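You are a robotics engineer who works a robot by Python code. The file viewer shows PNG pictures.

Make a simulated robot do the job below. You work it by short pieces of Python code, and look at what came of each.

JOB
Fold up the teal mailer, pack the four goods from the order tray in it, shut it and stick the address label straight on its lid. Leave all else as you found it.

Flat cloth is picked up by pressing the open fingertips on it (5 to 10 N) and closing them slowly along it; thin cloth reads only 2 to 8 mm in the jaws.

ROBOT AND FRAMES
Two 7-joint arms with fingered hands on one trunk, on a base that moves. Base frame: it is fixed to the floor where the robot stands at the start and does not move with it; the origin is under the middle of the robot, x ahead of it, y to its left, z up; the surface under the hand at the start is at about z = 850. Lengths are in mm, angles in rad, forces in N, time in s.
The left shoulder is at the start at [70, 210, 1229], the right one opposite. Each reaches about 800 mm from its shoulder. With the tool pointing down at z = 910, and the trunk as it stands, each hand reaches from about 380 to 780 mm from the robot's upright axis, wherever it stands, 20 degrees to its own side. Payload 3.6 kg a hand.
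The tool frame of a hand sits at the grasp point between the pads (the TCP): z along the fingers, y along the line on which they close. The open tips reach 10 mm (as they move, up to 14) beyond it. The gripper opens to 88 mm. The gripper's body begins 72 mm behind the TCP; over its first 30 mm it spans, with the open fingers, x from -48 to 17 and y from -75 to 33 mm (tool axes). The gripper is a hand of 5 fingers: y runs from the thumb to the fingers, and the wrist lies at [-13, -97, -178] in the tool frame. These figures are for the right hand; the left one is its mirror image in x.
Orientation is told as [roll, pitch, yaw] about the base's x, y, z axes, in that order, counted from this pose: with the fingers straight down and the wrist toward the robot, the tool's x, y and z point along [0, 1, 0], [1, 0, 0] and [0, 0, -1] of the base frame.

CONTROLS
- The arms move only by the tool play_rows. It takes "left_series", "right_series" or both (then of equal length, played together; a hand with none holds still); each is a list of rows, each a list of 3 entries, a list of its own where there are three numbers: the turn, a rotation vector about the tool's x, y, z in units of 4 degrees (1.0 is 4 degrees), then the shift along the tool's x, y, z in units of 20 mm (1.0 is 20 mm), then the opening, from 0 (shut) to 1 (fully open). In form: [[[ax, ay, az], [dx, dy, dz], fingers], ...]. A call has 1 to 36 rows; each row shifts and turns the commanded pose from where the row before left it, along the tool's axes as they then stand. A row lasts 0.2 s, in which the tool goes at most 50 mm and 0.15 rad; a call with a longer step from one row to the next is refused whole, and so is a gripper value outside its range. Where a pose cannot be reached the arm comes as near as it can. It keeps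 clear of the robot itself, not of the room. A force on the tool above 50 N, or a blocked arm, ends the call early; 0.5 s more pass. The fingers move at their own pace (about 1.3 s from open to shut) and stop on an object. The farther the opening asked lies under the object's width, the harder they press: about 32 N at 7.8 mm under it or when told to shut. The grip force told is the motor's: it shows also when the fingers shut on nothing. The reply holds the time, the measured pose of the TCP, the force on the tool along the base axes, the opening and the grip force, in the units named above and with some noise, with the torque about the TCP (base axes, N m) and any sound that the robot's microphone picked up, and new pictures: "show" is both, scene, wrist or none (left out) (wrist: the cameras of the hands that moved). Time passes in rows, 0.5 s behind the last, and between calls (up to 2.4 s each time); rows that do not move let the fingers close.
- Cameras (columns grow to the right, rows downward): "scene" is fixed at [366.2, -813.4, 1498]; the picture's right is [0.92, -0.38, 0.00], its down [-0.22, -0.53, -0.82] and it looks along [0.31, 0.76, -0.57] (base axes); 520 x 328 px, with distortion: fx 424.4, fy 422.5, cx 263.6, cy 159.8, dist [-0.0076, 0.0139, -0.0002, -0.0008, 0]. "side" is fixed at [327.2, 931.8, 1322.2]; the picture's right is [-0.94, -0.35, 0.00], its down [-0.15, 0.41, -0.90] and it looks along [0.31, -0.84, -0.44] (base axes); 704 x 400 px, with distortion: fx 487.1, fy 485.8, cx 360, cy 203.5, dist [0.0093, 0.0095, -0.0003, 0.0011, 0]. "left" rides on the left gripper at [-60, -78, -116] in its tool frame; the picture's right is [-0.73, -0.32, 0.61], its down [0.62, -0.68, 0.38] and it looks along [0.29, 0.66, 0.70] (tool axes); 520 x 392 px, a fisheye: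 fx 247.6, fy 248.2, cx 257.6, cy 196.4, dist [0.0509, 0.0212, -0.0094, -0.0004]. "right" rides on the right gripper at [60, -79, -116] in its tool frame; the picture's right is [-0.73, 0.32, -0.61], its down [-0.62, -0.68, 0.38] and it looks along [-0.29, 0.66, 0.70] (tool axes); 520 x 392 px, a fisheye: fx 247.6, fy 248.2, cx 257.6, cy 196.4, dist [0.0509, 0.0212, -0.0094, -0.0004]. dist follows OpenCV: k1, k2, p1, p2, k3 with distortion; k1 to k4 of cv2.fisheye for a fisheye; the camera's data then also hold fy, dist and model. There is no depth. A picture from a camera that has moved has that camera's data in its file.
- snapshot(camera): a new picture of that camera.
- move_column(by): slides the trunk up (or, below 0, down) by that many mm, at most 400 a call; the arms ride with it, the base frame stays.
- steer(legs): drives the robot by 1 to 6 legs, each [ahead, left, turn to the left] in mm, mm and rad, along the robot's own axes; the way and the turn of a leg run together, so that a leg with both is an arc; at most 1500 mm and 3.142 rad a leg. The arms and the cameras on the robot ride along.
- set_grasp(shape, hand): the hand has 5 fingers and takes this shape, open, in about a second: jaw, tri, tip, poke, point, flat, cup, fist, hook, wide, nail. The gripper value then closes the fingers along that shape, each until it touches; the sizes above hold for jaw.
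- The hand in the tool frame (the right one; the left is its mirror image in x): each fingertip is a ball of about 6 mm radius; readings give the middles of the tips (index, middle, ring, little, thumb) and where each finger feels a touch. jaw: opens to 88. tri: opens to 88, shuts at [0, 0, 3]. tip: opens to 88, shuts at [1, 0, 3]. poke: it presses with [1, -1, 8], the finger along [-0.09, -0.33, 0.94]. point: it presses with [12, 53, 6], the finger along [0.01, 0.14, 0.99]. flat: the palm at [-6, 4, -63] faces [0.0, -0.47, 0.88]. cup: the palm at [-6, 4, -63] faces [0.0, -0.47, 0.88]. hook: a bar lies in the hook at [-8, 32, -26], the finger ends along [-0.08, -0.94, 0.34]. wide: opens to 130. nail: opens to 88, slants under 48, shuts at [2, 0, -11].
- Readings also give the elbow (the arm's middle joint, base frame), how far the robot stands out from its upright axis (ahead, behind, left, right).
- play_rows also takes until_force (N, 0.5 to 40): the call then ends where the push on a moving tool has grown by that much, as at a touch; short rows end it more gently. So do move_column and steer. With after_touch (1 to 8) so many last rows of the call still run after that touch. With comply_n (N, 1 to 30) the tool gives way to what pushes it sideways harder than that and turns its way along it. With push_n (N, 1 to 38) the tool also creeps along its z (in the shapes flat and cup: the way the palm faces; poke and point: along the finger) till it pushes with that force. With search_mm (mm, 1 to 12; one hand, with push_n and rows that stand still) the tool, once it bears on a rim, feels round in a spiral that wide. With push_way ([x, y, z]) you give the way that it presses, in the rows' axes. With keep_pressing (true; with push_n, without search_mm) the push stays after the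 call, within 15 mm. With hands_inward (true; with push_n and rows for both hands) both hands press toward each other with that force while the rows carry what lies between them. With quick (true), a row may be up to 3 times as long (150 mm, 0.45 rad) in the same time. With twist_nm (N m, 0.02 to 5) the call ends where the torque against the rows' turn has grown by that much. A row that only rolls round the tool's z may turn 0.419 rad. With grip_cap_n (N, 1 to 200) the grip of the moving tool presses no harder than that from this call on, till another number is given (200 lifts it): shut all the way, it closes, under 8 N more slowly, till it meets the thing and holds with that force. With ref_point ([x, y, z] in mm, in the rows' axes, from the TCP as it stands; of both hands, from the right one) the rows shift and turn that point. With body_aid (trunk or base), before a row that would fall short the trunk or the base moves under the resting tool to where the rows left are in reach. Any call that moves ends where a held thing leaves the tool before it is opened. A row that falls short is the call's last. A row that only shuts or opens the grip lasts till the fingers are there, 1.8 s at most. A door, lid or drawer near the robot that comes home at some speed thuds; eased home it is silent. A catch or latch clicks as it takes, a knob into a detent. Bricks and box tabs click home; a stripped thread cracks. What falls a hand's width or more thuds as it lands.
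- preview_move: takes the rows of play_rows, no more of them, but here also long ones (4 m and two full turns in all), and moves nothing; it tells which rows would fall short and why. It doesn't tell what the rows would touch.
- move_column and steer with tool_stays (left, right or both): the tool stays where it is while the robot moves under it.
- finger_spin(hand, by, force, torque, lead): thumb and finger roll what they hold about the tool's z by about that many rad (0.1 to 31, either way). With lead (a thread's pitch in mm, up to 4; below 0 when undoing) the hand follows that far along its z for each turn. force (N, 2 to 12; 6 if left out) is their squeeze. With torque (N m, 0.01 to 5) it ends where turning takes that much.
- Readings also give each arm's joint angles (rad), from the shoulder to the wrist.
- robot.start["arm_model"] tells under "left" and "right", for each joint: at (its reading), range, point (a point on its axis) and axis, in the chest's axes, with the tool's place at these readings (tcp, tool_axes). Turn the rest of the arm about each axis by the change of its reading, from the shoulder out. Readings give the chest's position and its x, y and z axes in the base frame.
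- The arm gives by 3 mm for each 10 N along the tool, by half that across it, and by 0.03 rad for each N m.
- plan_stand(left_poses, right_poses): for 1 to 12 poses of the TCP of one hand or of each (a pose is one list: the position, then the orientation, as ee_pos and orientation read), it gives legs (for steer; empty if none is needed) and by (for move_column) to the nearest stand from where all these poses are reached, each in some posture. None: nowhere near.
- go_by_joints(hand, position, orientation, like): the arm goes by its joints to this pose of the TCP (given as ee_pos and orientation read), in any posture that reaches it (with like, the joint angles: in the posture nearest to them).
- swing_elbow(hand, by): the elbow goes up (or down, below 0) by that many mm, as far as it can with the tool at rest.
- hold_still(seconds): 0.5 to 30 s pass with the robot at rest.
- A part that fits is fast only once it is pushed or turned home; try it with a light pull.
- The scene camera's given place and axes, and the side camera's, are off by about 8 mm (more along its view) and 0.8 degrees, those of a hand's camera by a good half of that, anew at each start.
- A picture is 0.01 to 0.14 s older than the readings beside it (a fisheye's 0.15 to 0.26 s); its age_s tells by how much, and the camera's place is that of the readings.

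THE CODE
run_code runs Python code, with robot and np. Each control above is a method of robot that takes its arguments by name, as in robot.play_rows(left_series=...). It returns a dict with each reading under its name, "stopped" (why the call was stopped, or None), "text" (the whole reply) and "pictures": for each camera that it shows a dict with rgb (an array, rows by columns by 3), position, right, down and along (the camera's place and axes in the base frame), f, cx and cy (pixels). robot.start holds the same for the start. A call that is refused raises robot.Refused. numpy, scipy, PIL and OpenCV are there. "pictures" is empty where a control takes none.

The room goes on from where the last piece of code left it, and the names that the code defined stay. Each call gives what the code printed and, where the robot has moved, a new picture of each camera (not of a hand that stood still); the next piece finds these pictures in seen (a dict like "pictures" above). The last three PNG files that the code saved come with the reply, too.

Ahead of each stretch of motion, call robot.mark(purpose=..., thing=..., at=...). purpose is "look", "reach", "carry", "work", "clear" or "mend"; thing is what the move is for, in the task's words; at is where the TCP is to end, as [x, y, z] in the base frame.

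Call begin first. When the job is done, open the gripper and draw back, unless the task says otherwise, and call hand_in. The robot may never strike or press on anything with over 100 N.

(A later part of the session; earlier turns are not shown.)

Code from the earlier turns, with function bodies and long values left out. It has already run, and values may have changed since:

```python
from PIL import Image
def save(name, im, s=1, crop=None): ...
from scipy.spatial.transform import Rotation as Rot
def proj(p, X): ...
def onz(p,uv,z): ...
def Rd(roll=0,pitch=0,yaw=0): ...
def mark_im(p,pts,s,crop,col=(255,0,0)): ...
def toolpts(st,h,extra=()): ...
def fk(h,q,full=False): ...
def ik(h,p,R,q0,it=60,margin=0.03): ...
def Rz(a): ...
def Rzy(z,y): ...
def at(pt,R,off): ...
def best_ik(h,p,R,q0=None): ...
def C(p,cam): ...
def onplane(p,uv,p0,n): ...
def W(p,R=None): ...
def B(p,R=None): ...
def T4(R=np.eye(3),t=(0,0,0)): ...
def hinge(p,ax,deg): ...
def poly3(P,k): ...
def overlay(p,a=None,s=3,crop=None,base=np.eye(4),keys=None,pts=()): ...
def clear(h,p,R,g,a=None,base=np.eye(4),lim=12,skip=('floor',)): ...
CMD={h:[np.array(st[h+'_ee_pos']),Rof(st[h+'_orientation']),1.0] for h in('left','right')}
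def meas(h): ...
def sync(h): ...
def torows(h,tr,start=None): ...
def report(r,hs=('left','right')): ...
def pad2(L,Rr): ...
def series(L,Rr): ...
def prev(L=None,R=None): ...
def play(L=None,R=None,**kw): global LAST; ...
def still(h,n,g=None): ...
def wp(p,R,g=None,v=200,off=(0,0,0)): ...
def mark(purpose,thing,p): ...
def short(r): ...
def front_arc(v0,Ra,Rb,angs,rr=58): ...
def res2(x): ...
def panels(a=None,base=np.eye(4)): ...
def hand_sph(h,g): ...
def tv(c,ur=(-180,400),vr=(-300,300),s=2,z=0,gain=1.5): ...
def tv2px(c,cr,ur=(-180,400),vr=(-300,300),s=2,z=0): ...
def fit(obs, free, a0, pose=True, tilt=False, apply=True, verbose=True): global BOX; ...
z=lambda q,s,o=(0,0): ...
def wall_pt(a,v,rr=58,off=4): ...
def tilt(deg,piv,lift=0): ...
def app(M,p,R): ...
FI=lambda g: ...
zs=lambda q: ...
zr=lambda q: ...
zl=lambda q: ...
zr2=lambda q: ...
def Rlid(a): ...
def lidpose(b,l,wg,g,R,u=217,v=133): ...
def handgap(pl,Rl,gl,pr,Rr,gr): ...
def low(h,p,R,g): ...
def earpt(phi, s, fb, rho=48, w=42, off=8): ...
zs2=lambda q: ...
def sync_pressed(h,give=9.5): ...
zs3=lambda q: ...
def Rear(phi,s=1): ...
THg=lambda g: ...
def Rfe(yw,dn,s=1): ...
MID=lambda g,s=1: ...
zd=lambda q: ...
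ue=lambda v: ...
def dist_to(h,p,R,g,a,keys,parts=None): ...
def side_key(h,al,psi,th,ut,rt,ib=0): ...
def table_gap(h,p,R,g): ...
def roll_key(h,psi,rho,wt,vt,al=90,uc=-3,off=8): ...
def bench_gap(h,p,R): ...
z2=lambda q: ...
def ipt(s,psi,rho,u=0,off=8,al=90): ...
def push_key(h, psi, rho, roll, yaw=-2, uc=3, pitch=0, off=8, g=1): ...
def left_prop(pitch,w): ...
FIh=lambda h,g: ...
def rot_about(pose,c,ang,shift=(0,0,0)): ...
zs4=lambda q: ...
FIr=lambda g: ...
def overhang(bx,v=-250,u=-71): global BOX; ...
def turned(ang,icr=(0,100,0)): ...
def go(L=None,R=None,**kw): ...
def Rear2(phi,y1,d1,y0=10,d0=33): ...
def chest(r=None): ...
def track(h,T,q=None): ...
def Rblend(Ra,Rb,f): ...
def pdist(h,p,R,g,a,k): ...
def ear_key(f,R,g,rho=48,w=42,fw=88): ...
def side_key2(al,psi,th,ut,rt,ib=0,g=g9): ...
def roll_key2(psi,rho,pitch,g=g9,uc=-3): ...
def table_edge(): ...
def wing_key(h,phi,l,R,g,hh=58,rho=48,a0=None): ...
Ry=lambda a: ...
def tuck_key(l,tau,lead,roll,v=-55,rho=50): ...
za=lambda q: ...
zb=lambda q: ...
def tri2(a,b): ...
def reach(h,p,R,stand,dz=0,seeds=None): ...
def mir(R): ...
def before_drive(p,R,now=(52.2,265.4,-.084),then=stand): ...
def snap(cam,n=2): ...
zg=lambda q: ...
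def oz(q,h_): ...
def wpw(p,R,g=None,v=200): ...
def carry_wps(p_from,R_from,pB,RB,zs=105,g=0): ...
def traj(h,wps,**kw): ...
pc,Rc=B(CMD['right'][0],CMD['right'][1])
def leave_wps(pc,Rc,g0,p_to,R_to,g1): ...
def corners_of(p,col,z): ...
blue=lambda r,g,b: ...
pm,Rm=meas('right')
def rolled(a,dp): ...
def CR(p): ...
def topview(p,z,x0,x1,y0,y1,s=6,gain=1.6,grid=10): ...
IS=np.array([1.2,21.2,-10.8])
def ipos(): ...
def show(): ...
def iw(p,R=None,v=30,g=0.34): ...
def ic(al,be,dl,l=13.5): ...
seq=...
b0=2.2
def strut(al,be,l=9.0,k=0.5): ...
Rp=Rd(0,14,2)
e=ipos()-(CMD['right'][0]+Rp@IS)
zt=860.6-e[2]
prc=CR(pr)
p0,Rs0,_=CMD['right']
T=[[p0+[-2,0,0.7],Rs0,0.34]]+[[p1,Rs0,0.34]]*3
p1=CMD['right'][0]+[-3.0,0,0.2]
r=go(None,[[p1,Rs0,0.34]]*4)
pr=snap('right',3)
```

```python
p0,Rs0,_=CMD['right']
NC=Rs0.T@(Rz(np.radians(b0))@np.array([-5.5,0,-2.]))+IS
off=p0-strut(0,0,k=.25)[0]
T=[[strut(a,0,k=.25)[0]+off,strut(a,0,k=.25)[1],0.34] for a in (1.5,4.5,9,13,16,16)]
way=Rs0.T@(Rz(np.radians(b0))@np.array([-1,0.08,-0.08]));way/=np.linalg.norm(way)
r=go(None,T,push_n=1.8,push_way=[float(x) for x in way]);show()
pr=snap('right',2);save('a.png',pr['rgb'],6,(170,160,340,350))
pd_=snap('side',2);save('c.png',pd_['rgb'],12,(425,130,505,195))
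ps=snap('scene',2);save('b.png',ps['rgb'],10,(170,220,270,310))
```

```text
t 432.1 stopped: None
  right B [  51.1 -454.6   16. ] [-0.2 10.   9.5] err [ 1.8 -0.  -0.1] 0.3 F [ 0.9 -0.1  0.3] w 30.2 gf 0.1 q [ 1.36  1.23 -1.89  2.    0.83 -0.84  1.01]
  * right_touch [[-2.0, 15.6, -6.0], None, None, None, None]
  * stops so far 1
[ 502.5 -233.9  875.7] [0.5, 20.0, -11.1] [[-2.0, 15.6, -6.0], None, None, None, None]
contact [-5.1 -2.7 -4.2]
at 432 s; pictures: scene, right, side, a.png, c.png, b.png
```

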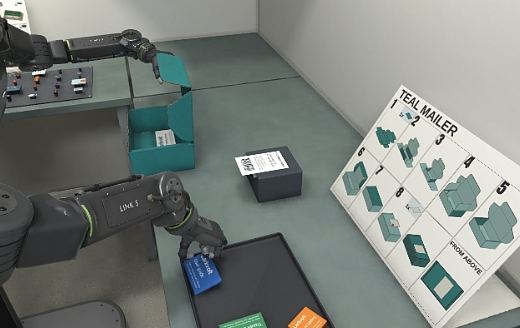

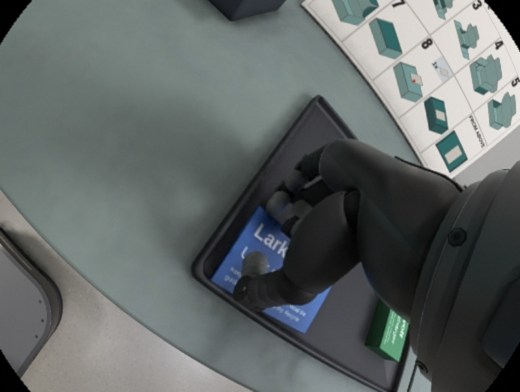

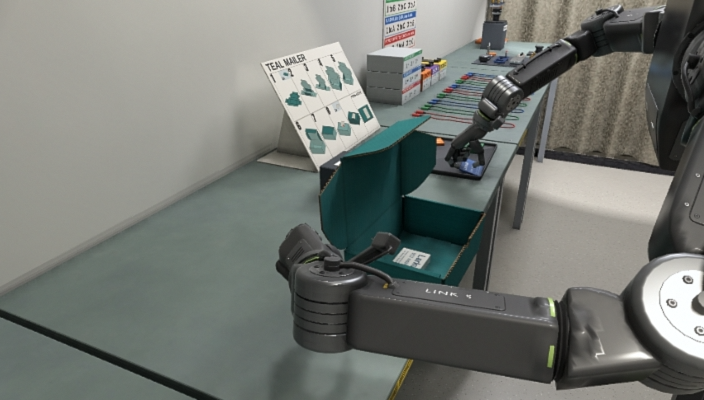

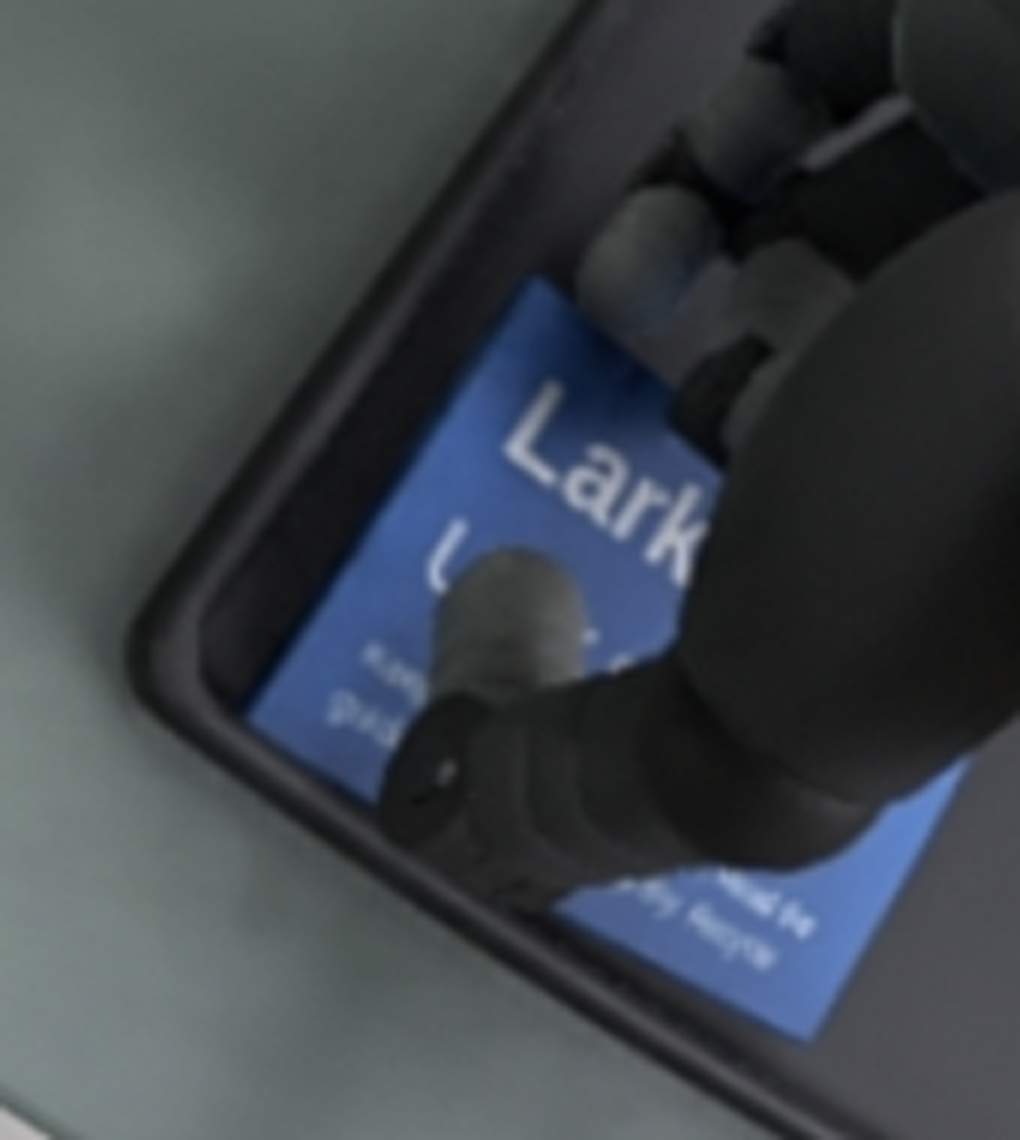

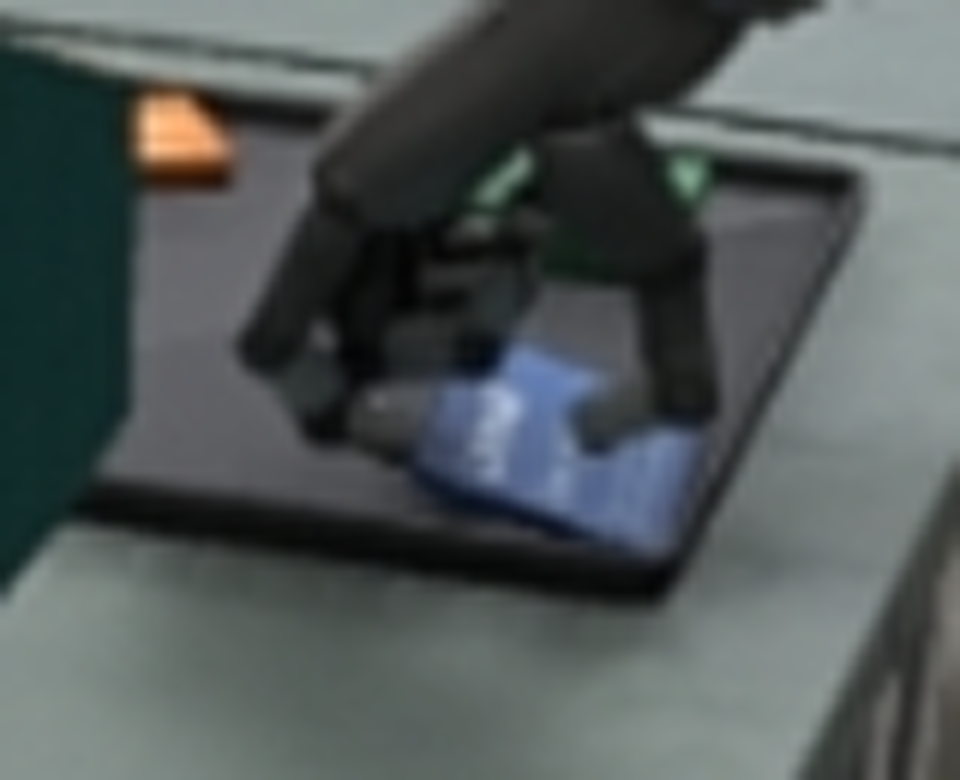

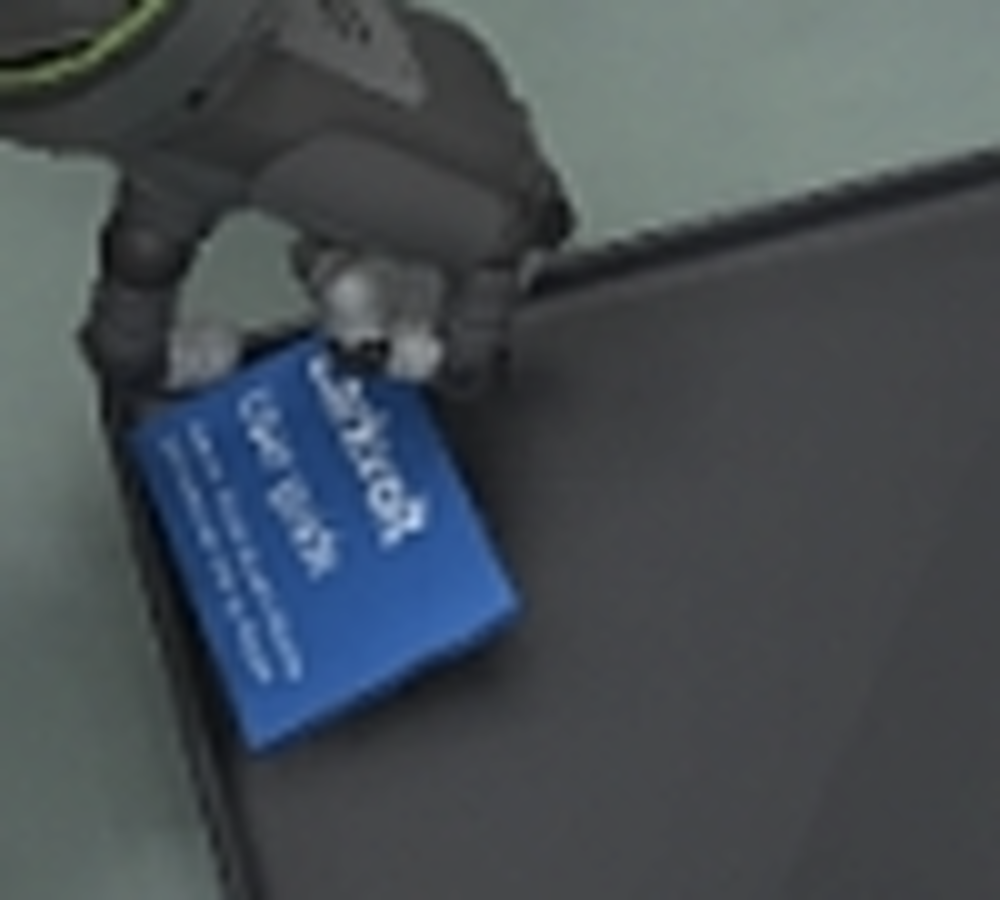

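```python
pc,Rc=CMD['right'];pm,Rm=meas('right')
p0=pm+(pc-pm)*0; Rs1=Rm; CMD['right']=[pm.copy(),Rm,0.34]
NC=Rs1.T@np.array([-5.3,1.0,-4.2])+IS;a0=15.5
def strut2(al,be,ex,dl,l=6.5,k=0.25):
    a=np.radians(al);Rr_=54.3-dl
    c=Rz(np.radians(b0+be))@np.array([Rr_*np.cos(a)+2*np.sin(a),-l,Rr_*np.sin(a)])
    Rh=Rz(np.radians(b0+be+ex))@Rot.from_rotvec([0,-k*np.radians(al-a0),0]).as_matrix()@Rz(np.radians(-b0))@Rs1
    return c-Rh@NC,Rh
off=p0-strut2(a0,0,0,0)[0]
seq=[(19,0,3,.5),(24,0,6,.8),(28,2,7,1.1),(30,6,7,1.4),(30,11,7,1.6),(30,16,7,1.8),(30,21,7,2.0),(29,25,7,2.1),(28,27,7,2.2),(28,27,7,2.2)]
T=[[strut2(*s_)[0]+off,strut2(*s_)[1],0.34] for s_ in seq]
way=Rs1.T@(Rz(np.radians(b0-6))@np.array([-1,0.08,-0.3]));way/=np.linalg.norm(way)
r=go(None,T,push_n=1.8,push_way=[float(x) for x in way]);show()
pr=snap('right',2);save('a.png',pr['rgb'],6,(170,160,340,350))
pd_=snap('side',2);save('c.png',pd_['rgb'],12,(425,130,505,195))
ps=snap('scene',2);save('b.png',ps['rgb'],10,(170,220,270,310))
```

```text
Traceback (most recent call last):
  File "code182", line 1, in <module>
    pc,Rc=CMD['right'];pm,Rm=meas('right')
    ^^^^^
ValueError: too many values to unpack (expected 2)
at 432 s; pictures: none, as the robot has not moved
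```

```python
pm,Rm=meas('right')
p0=pm.copy(); Rs1=Rm; CMD['right']=[pm.copy(),Rm,0.34]
NC=Rs1.T@np.array([-5.3,1.0,-4.2])+IS;a0=15.5
def strut2(al,be,ex,dl,l=6.5,k=0.25):
    a=np.radians(al);Rr_=54.3-dl
    c=Rz(np.radians(b0+be))@np.array([Rr_*np.cos(a)+2*np.sin(a),-l,Rr_*np.sin(a)])
    Rh=Rz(np.radians(b0+be+ex))@Rot.from_rotvec([0,-k*np.radians(al-a0),0]).as_matrix()@Rz(np.radians(-b0))@Rs1
    return c-Rh@NC,Rh
off=p0-strut2(a0,0,0,0)[0]
seq=[(19,0,3,.5),(24,0,6,.8),(28,2,7,1.1),(30,6,7,1.4),(30,11,7,1.6),(30,16,7,1.8),(30,21,7,2.0),(29,25,7,2.1),(28,27,7,2.2),(28,27,7,2.2)]
T=[[strut2(*s_)[0]+off,strut2(*s_)[1],0.34] for s_ in seq]
way=Rs1.T@(Rz(np.radians(b0-6))@np.array([-1,0.08,-0.3]));way/=np.linalg.norm(way)
r=go(None,T,push_n=1.8,push_way=[float(x) for x in way]);show()
pr=snap('right',2);save('a.png',pr['rgb'],6,(170,160,340,350))
pd_=snap('side',2);save('c.png',pd_['rgb'],12,(425,130,505,195))
ps=snap('scene',2);save('b.png',ps['rgb'],10,(170,220,270,310))
```

```text
t 434.5 stopped: None
  right B [  43.  -442.7   23.2] [-0.1  6.6 43.9] err [-2.3 -0.1 -1.8] 0.5 F [2.2 1.9 1.4] w 30.7 gf 0.0 q [ 1.43  1.27 -1.95  1.96  1.26 -0.59  0.11]
  * right_touch [[3.8, 18.4, -4.1], None, None, None, None]
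  * stops so far 1
[ 490.6 -208.9  884.3] [1.9, 20.9, -10.1] [[3.8, 18.4, -4.1], None, None, None, None]
contact [-3.7 -0.3 -5.7]
at 434 s; pictures: scene, right, side, a.png, c.png, b.png
```

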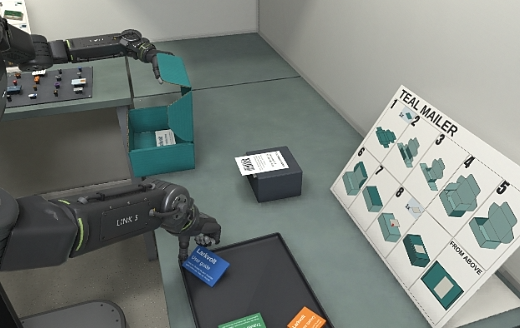

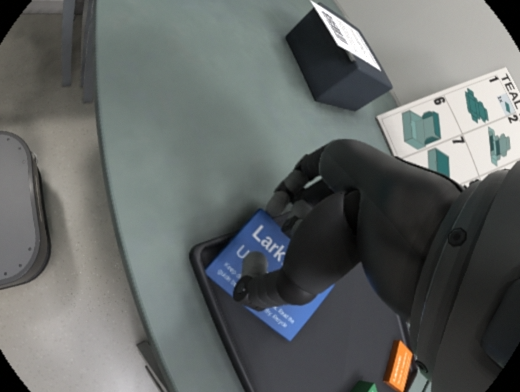

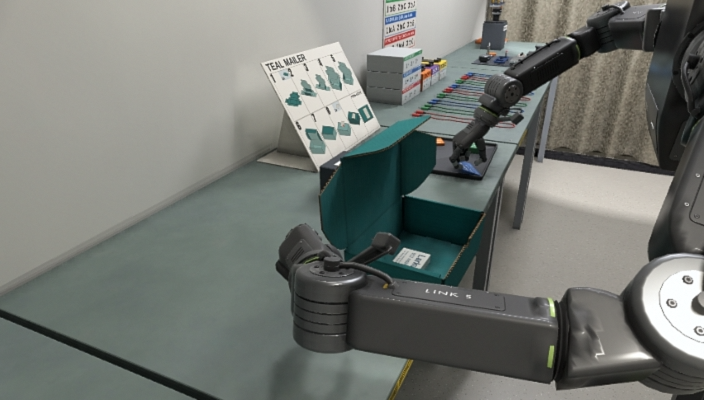

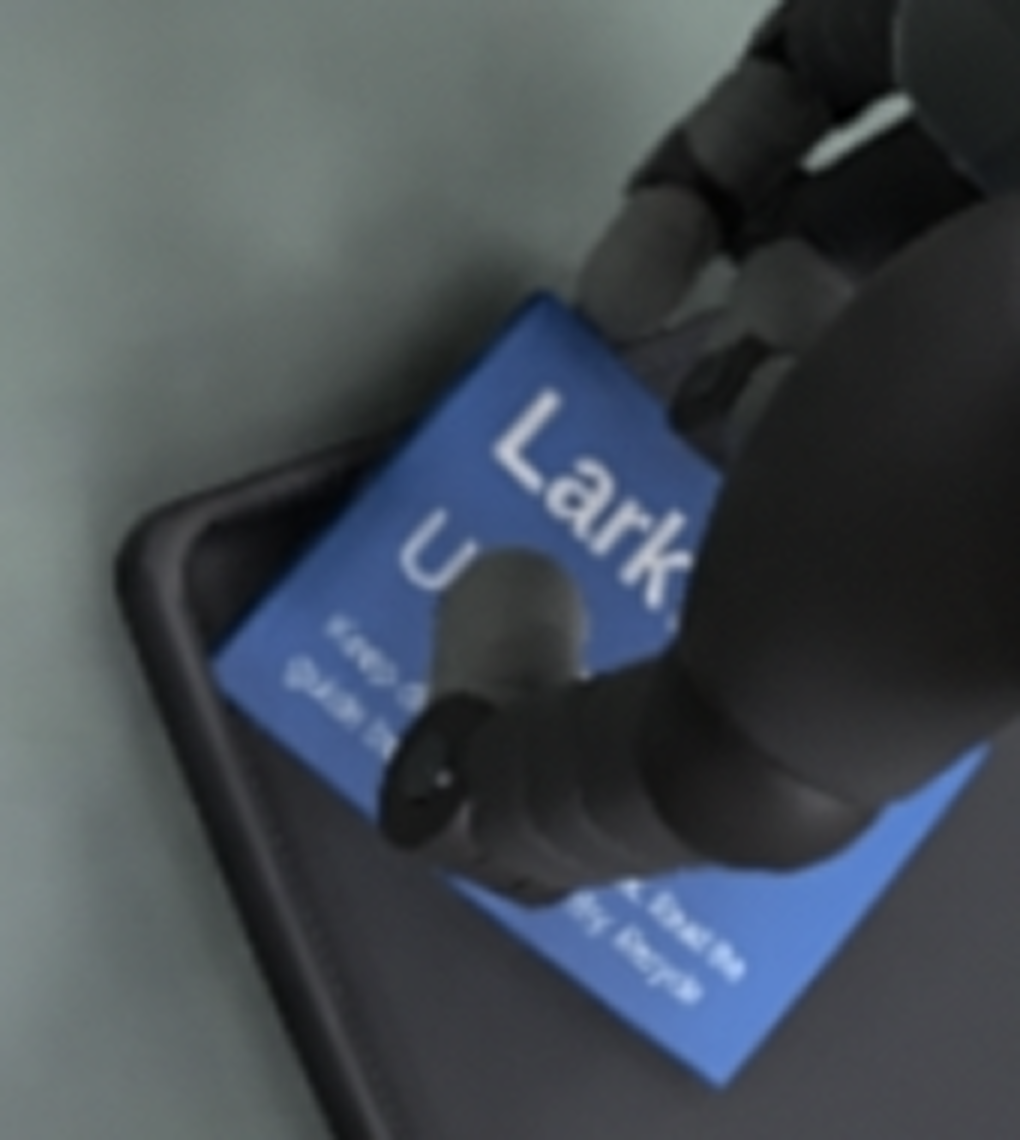

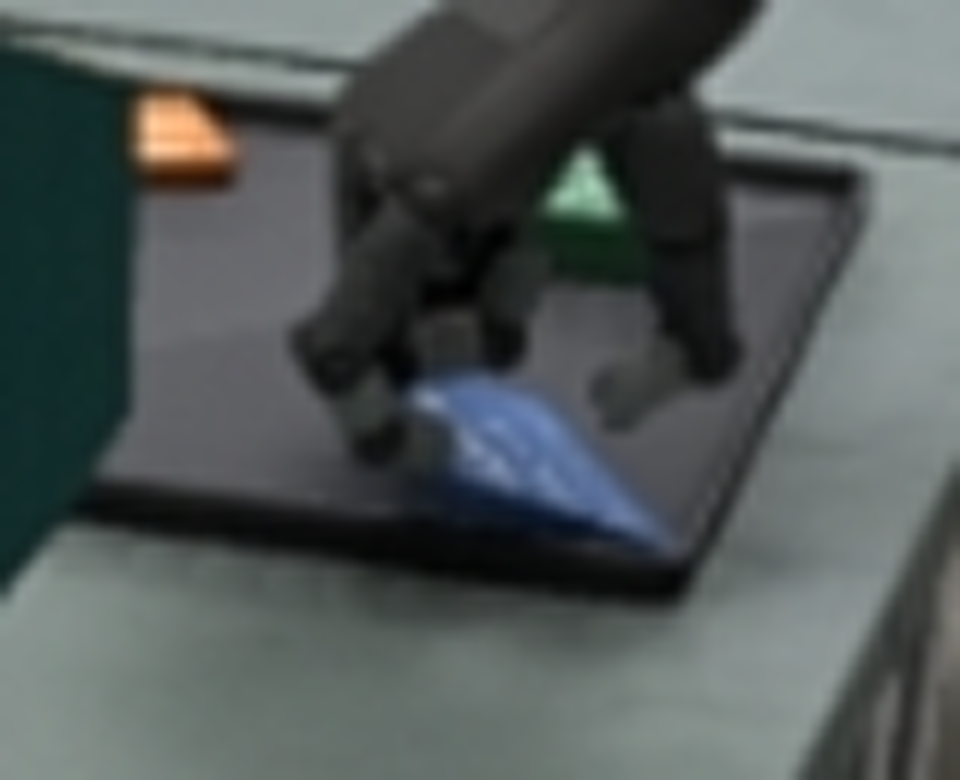

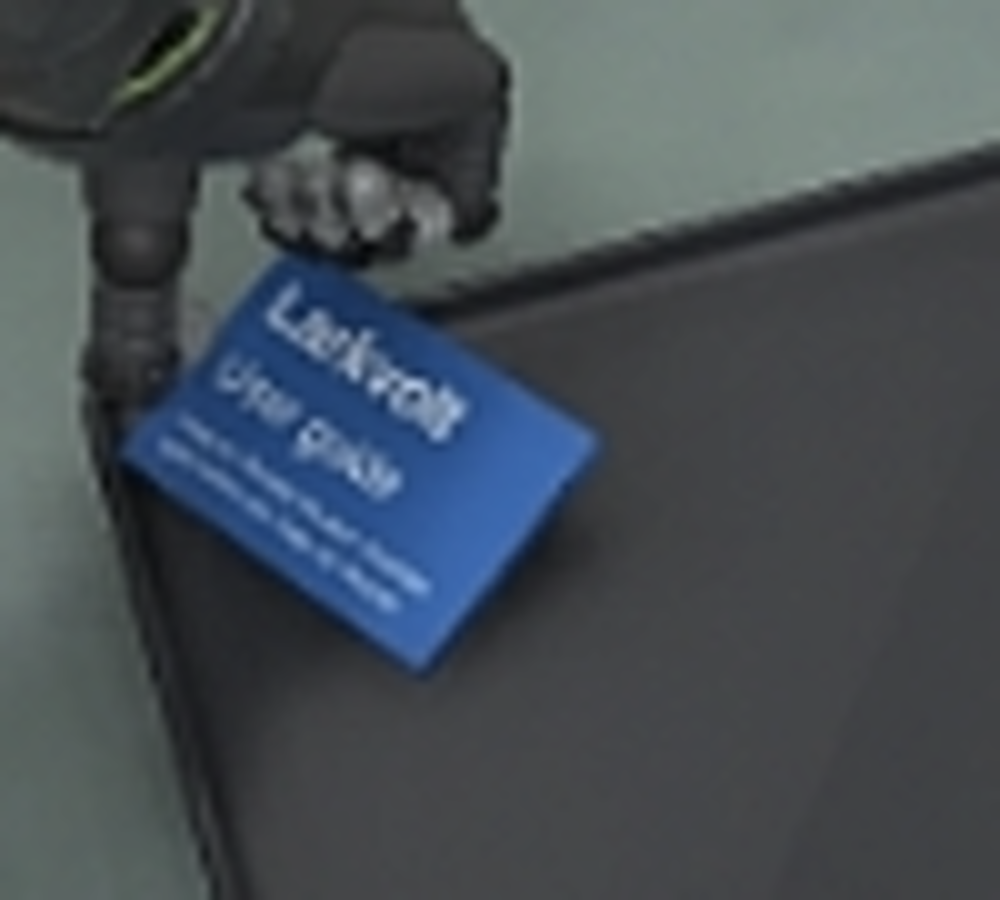

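```python
pm,Rm=meas('right');CMD['right']=[pm.copy(),Rm,0.34]
off=pm-strut2(27,27,7,0)[0]
def s3(*a):
    p,R=strut2(*a);return [p+off,Rm@(strut2(27,27,7,0)[1].T@R),0.34]
T=[s3(24,28,7,.3),s3(21,29,7,.5),s3(18,29,7,.3),s3(16.5,29,7,-2),s3(17,29,7,-6),s3(22,29,7,-9)]
r=go(None,T);show()
pr=snap('right',3);save('a.png',pr['rgb'],6,(170,160,340,350))
pd_=snap('side',3);save('c.png',pd_['rgb'],12,(425,130,505,195))
ps=snap('scene',3);save('b.png',ps['rgb'],10,(170,220,270,310))
```

```text
t 436.2 stopped: None
  right B [  49.2 -436.3   21.6] [-0.1  8.1 45.9] err [-1.2 -1.  -1. ] 0.3 F [-0.4 -0.1  0. ] w 30.7 gf 0.1 q [ 1.43  1.22 -1.94  1.92  1.31 -0.62  0.05]
  * stops so far 1
[ 497.4 -202.7  882.1] [1.9, 20.9, -10.1] None
at 436 s; pictures: scene, right, side, a.png, c.png, b.png
```

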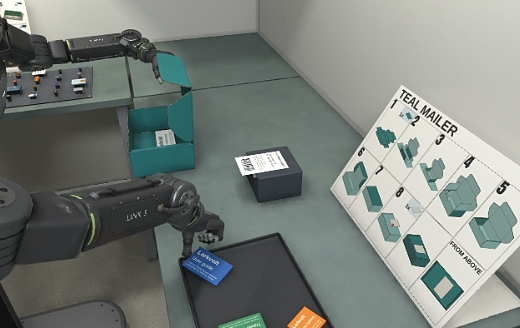

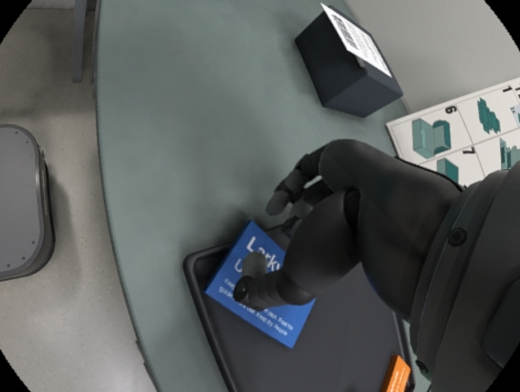

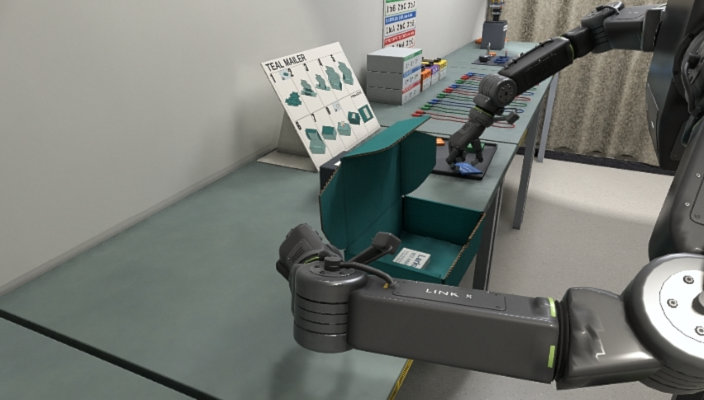

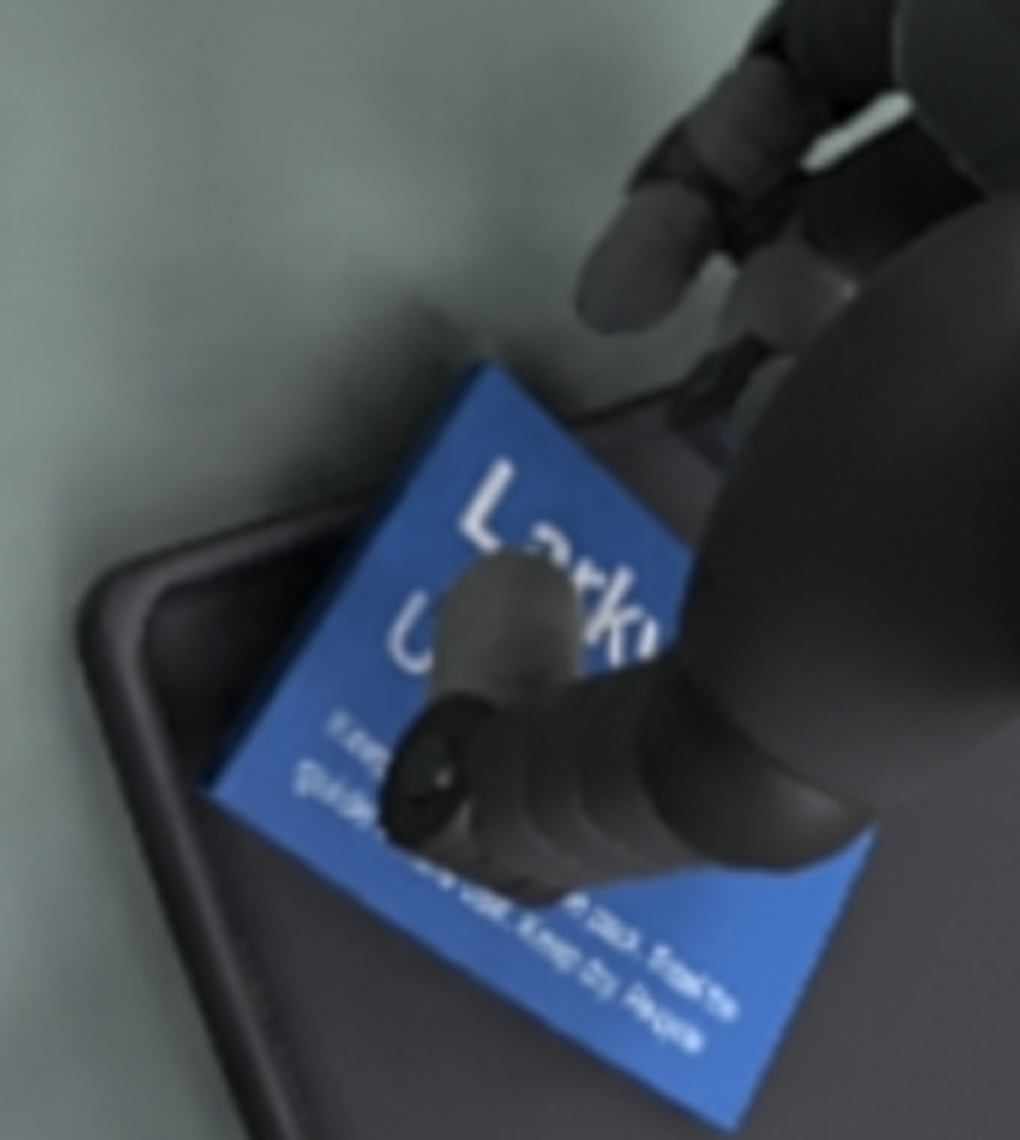

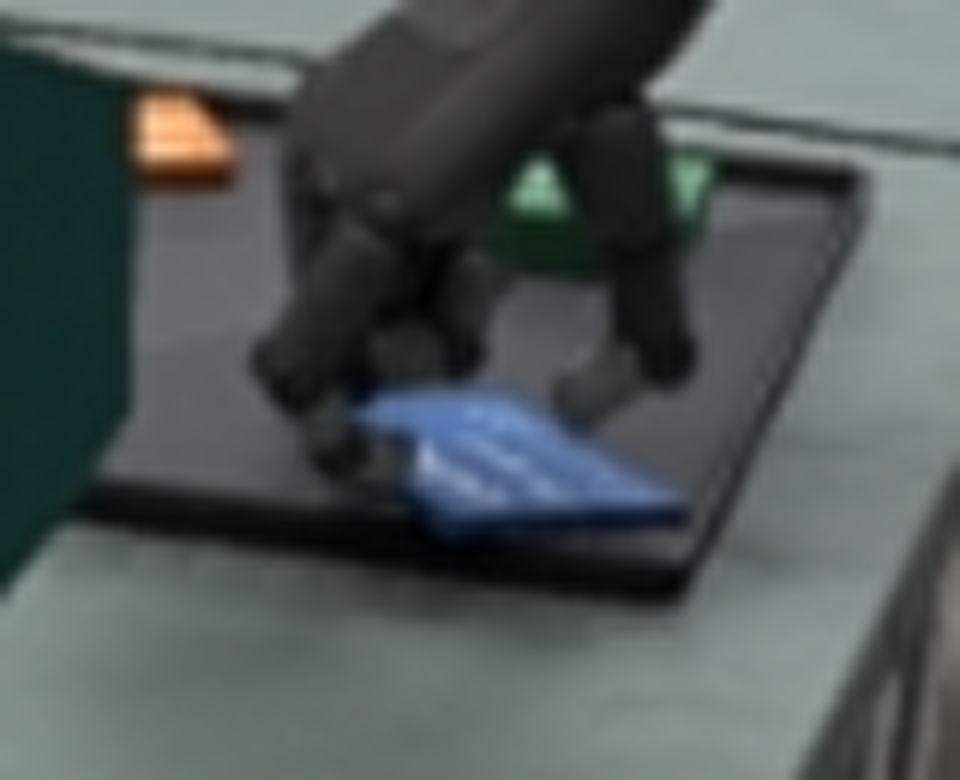

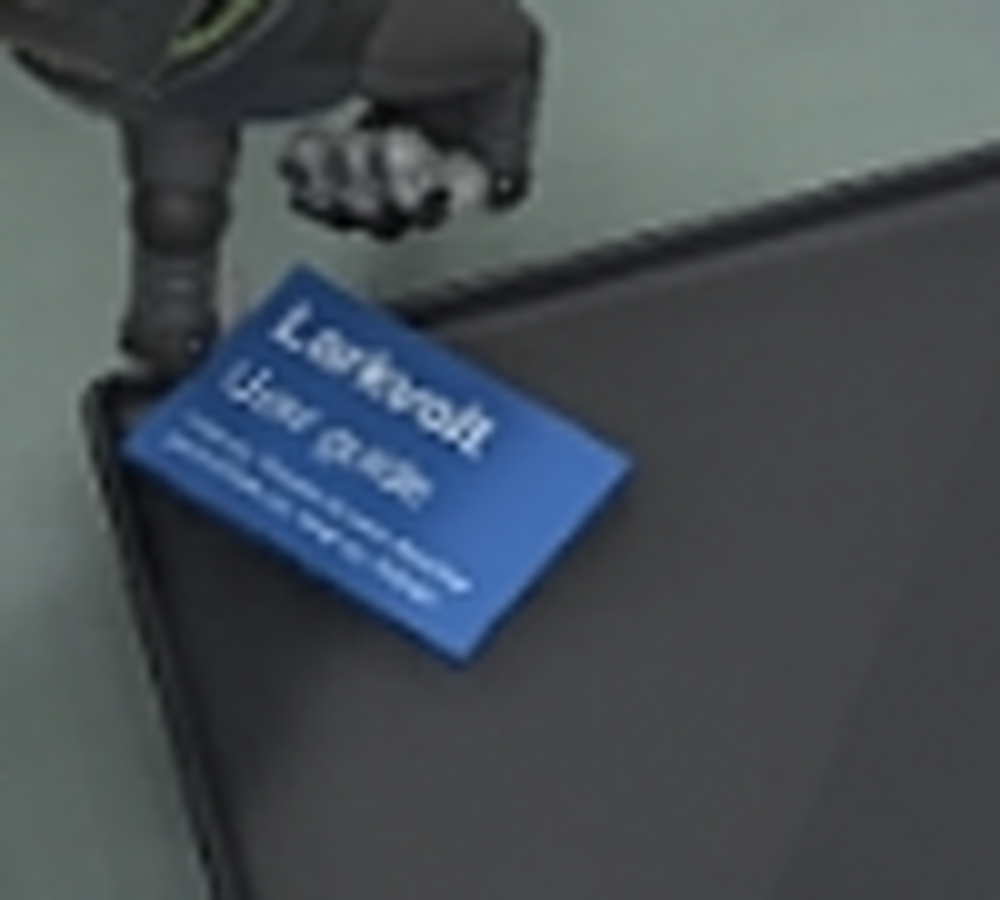

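```python
from scipy.optimize import least_squares
prc=CR(pr);psc=C(ps,'scene')
uvr=np.array([[495,360],[212,790],[732,1132]])/6+[170,160]-.5
uvs=np.array([[303,260],[122,448],[463,660],[636,462]])/10+[170,220]-.5
GL,GW,GT=84.5,54.3,4.5
loc=np.array([[GW/2,GL/2,GT],[-GW/2,GL/2,GT],[-GW/2,-GL/2,GT],[GW/2,-GL/2,GT]])
def gp(x): return x[:3]+loc@Rot.from_euler('xyz',x[3:6]).as_matrix().T
def res(x):
    P=gp(x);Rg_=Rot.from_euler('xyz',x[3:6]).as_matrix();Pb=P-Rg_[:,2]*GT
    return np.r_[(proj(prc,P[:3])-uvr).ravel()*2,(proj(psc,P)-uvs+x[6:8]).ravel()*2,(Pb[:,2].min()-854.1)*3,x[6:8]*.3]
sol=least_squares(res,np.r_[485,-255,859,0.08,0,0.55,0,0]);x=sol.x;print(x[:3].round(1),np.degrees(x[3:6]).round(1),x[6:],sol.fun.round(1));print(gp(x).round(1))
Image.fromarray(topview(prc,864,420,560,-325,-180,7)).save('a.png')
Rg_=Rot.from_euler('xyz',x[3:6]).as_matrix()
for l in (0,5,10): print(l,(x[:3]+Rg_@[-GW/2,l,0]).round(1),(x[:3]+Rg_@[GW/2,l,0]).round(1))
```

```text
[ 485.9 -255.2  860.3] [ 5.6 -4.6 34.9] [ 1.22 -0.49] [ 0.1 -0.2 -0.1 -0.   0.2  0.2 -0.3  0.5  0.1 -0.4  0.2  0.2 -0.1 -0.2 -0.2  0.4 -0.1]
[[ 483.8 -206.   871.1]
 [ 439.3 -236.9  866.8]
 [ 487.9 -305.5  858.5]
 [ 532.4 -274.6  862.8]]
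0 [ 463.7 -270.7  858.2] [ 508.1 -239.7  862.5]
5 [ 460.8 -266.6  858.7] [ 505.2 -235.7  863. ]
10 [ 457.9 -262.5  859.2] [ 502.4 -231.6  863.5]
at 436 s; pictures: a.png
```

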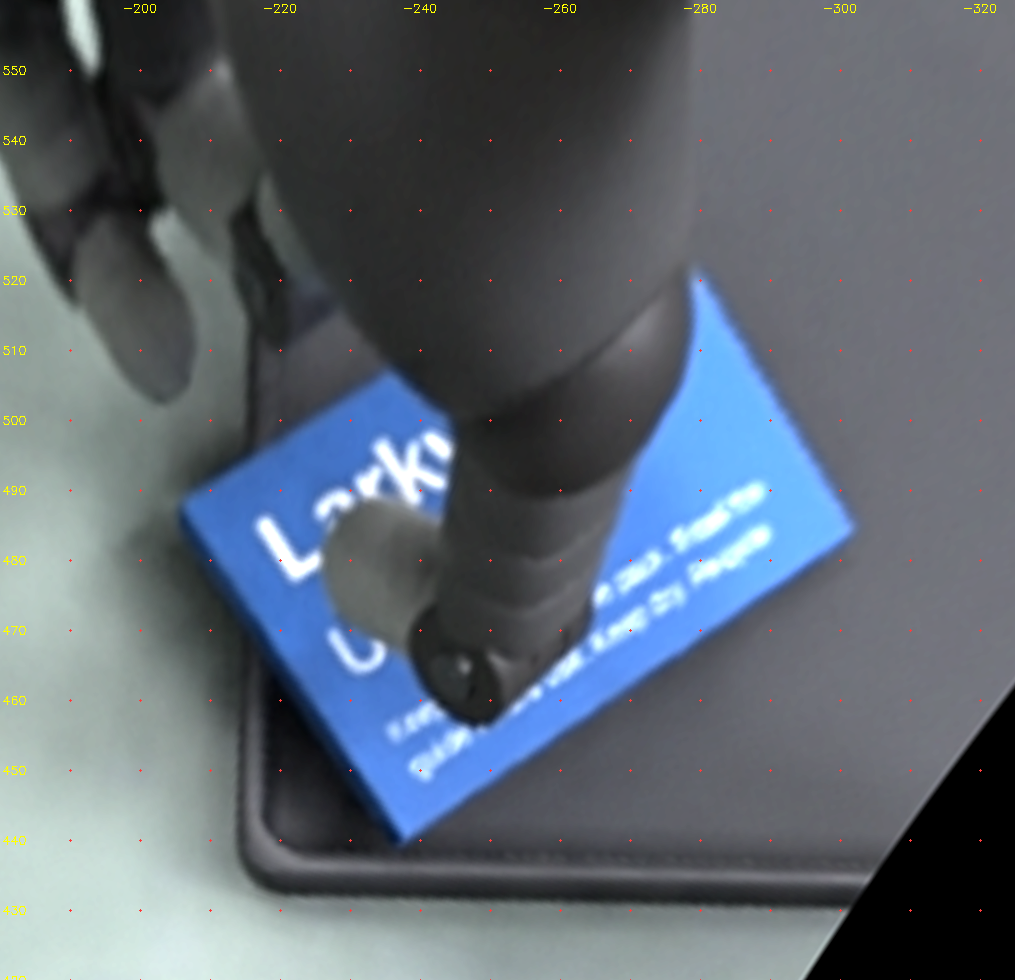

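```python
sync('right');Rn=Rd(2,-3,35)
pg=np.array([483.6,-253.1,0])
mark('reach','user guide',pg+[0,0,855])
T=traj('right',[wpw(pg+[0,8,881],Rblend(CMD['right'][1],Rn,.8),0.62,80),wpw(pg+[0,0,873],Rn,0.70,40)],smooth=.4)
T+=[T[-1]]
r=go(None,T);print(toolpts(r,'right')[[0,4]].round(1))
pr=snap('right',3);save('a.png',pr['rgb'],6,(170,160,340,350))
prc2=CR(pr)
im=mark_im(prc2,gp(x),6,(170,160,340,350));Image.fromarray(im).save('a.png')
```

```text
t 437.7 stopped: None
  right B [  60.3 -471.7   20.7] [ 2.1 -2.9 42.9] err [ 3.1 -0.5  0.5] 0.2 F [-0.1  0.4  0.1] w 60.8 gf 0.1 q [ 1.36  1.35 -1.92  1.86  1.59 -0.37 -0.28]
  * stops so far 1
[[ 516.6 -233.   878.1]
 [ 455.9 -276.   874.4]]
at 438 s; pictures: scene, right, side, a.png
```

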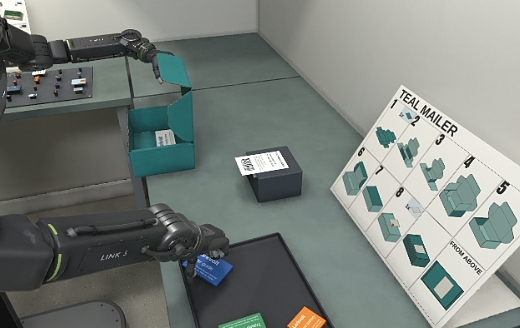

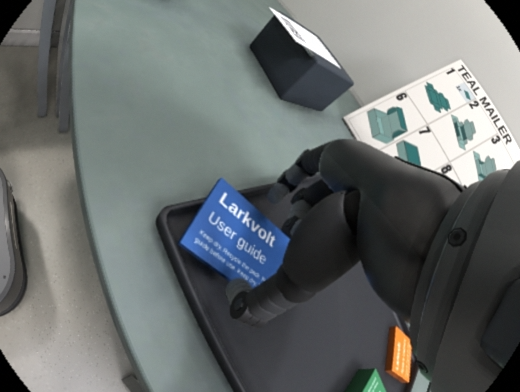

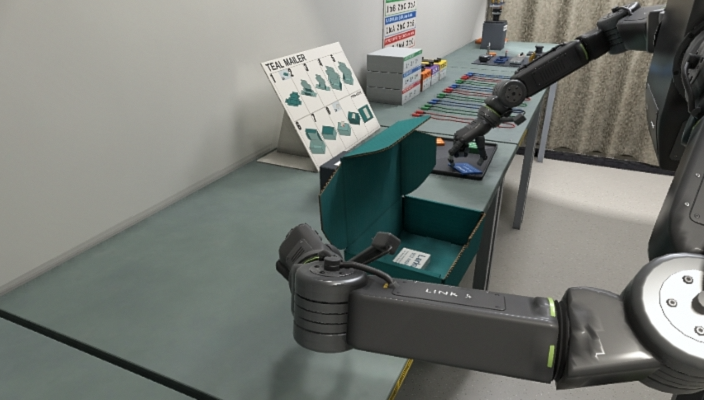

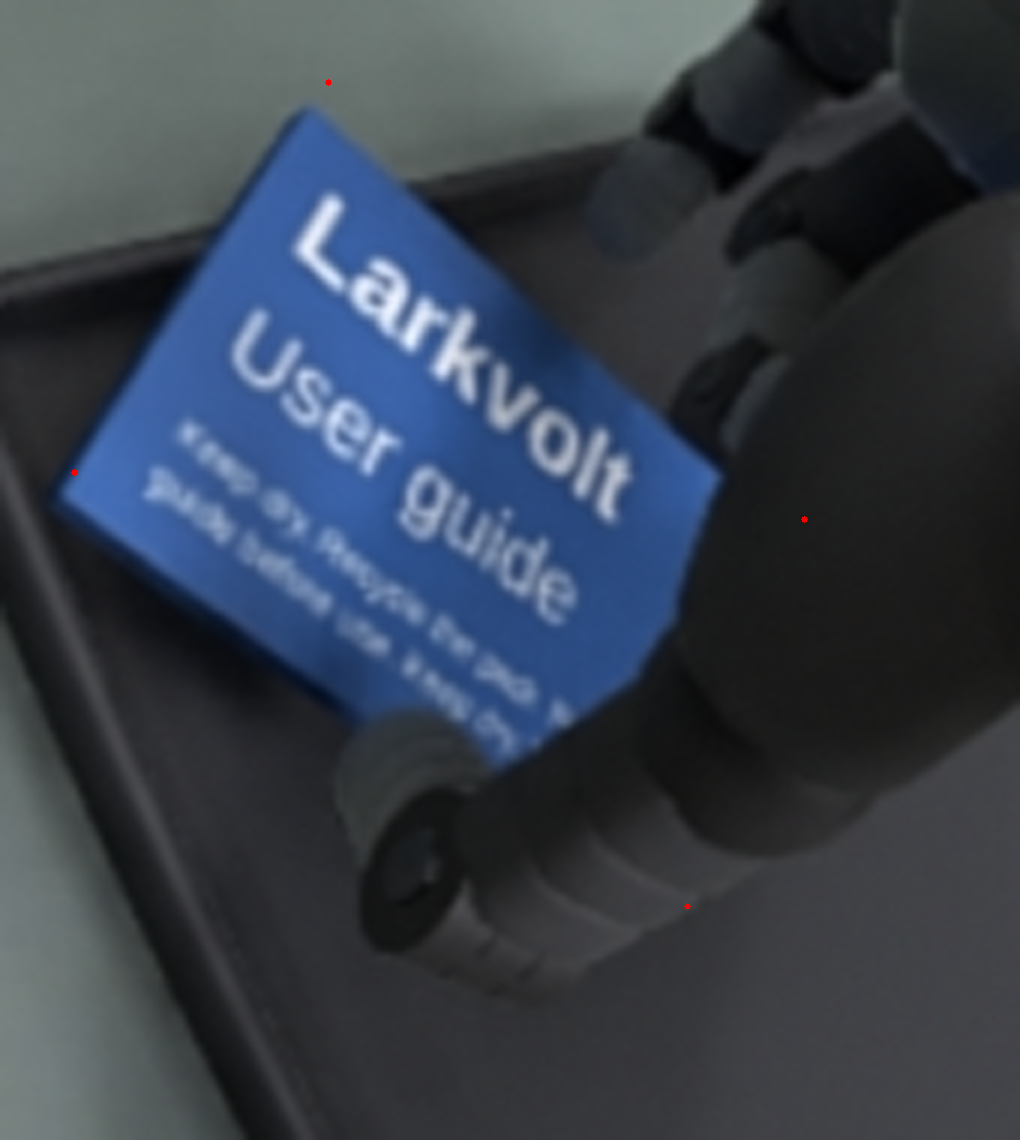

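```python
uv2=np.array([[313,106],[62,492]])/6+[170,160]-.5
G=gp(x);P2=np.array([onz(prc2,uv2[i:i+1],G[i,2])[0] for i in range(2)]);print(P2.round(1),(P2-G[:2]).round(1))
Rm=meas('right')[1]
tcp_cam=pr['position']-Rm@np.array([60,-79,-116.]);print('tcp from cam',tcp_cam.round(1),'reading',meas('right')[0],'cmd',CMD['right'][0])
q=robot.hold_still(seconds=0.5) if False else None
```

```text
[[ 480.2 -208.4  871.1]
 [ 437.4 -238.2  866.8]] [[-3.5 -2.4  0. ]
 [-2.  -1.3  0. ]]
tcp from cam [ 484.1 -252.1  872. ] reading [ 486.6 -254.   873.5] cmd [ 483.6 -253.1  873. ]
at 438 s; pictures: none, as the robot has not moved
```

```python
pg2=CMD['right'][0]*[1,1,0]+[-2.6,-2.5,0]
T=traj('right',[wpw(pg2+[0,0,869],Rn,0.70,25),wpw(pg2+[0,0,855],Rn,0.70,20)],smooth=0)
r=go(None,T,until_force=2.5)
print(r['right_ee_pos'],r['right_fingertips'],r.get('right_touch'),toolpts(r,'right')[[0,4]].round(1))
pr=snap('right',3);save('a.png',pr['rgb'],6,(170,160,340,350))
pd_=snap('side',3);save('c.png',pd_['rgb'],12,(425,130,505,195))
```

```text
t 439.4 stopped: stopped in row 5 (right hand): the force on the tool changed by as much as was asked; the commanded pose now lies on the row's line, as far along as the tool got
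  right B [  56.1 -473.7    8.4] [ 1.9 -2.9 42.9] err [1.1 0.3 6.2] 0.2 F [0.4 0.3 0.1] w 61.1 gf 0.0 q [ 1.32  1.33 -1.92  1.83  1.6  -0.34 -0.3 ]
  * right_touch [None, None, None, None, [-2.8, -38.5, 4.3]]
  * stops so far 1
  * stopped in row 5 (right hand) the force on the tool changed by as much as was asked; the commanded pose now lies on the row's line, as far along as the tool got
[482.1, -255.4, 861.2] [[0.0, 36.8, -2.7], [-6.4, -3.3, -39.2], [-21.2, -6.2, -46.1], [-30.5, -6.4, -52.4], [-0.2, -37.7, -2.8]] [None, None, None, None, [-2.8, -38.5, 4.3]] [[ 512.1 -234.4  865.7]
 [ 451.4 -277.4  862.1]]
at 439 s; pictures: scene, right, side, a.png, c.png
```

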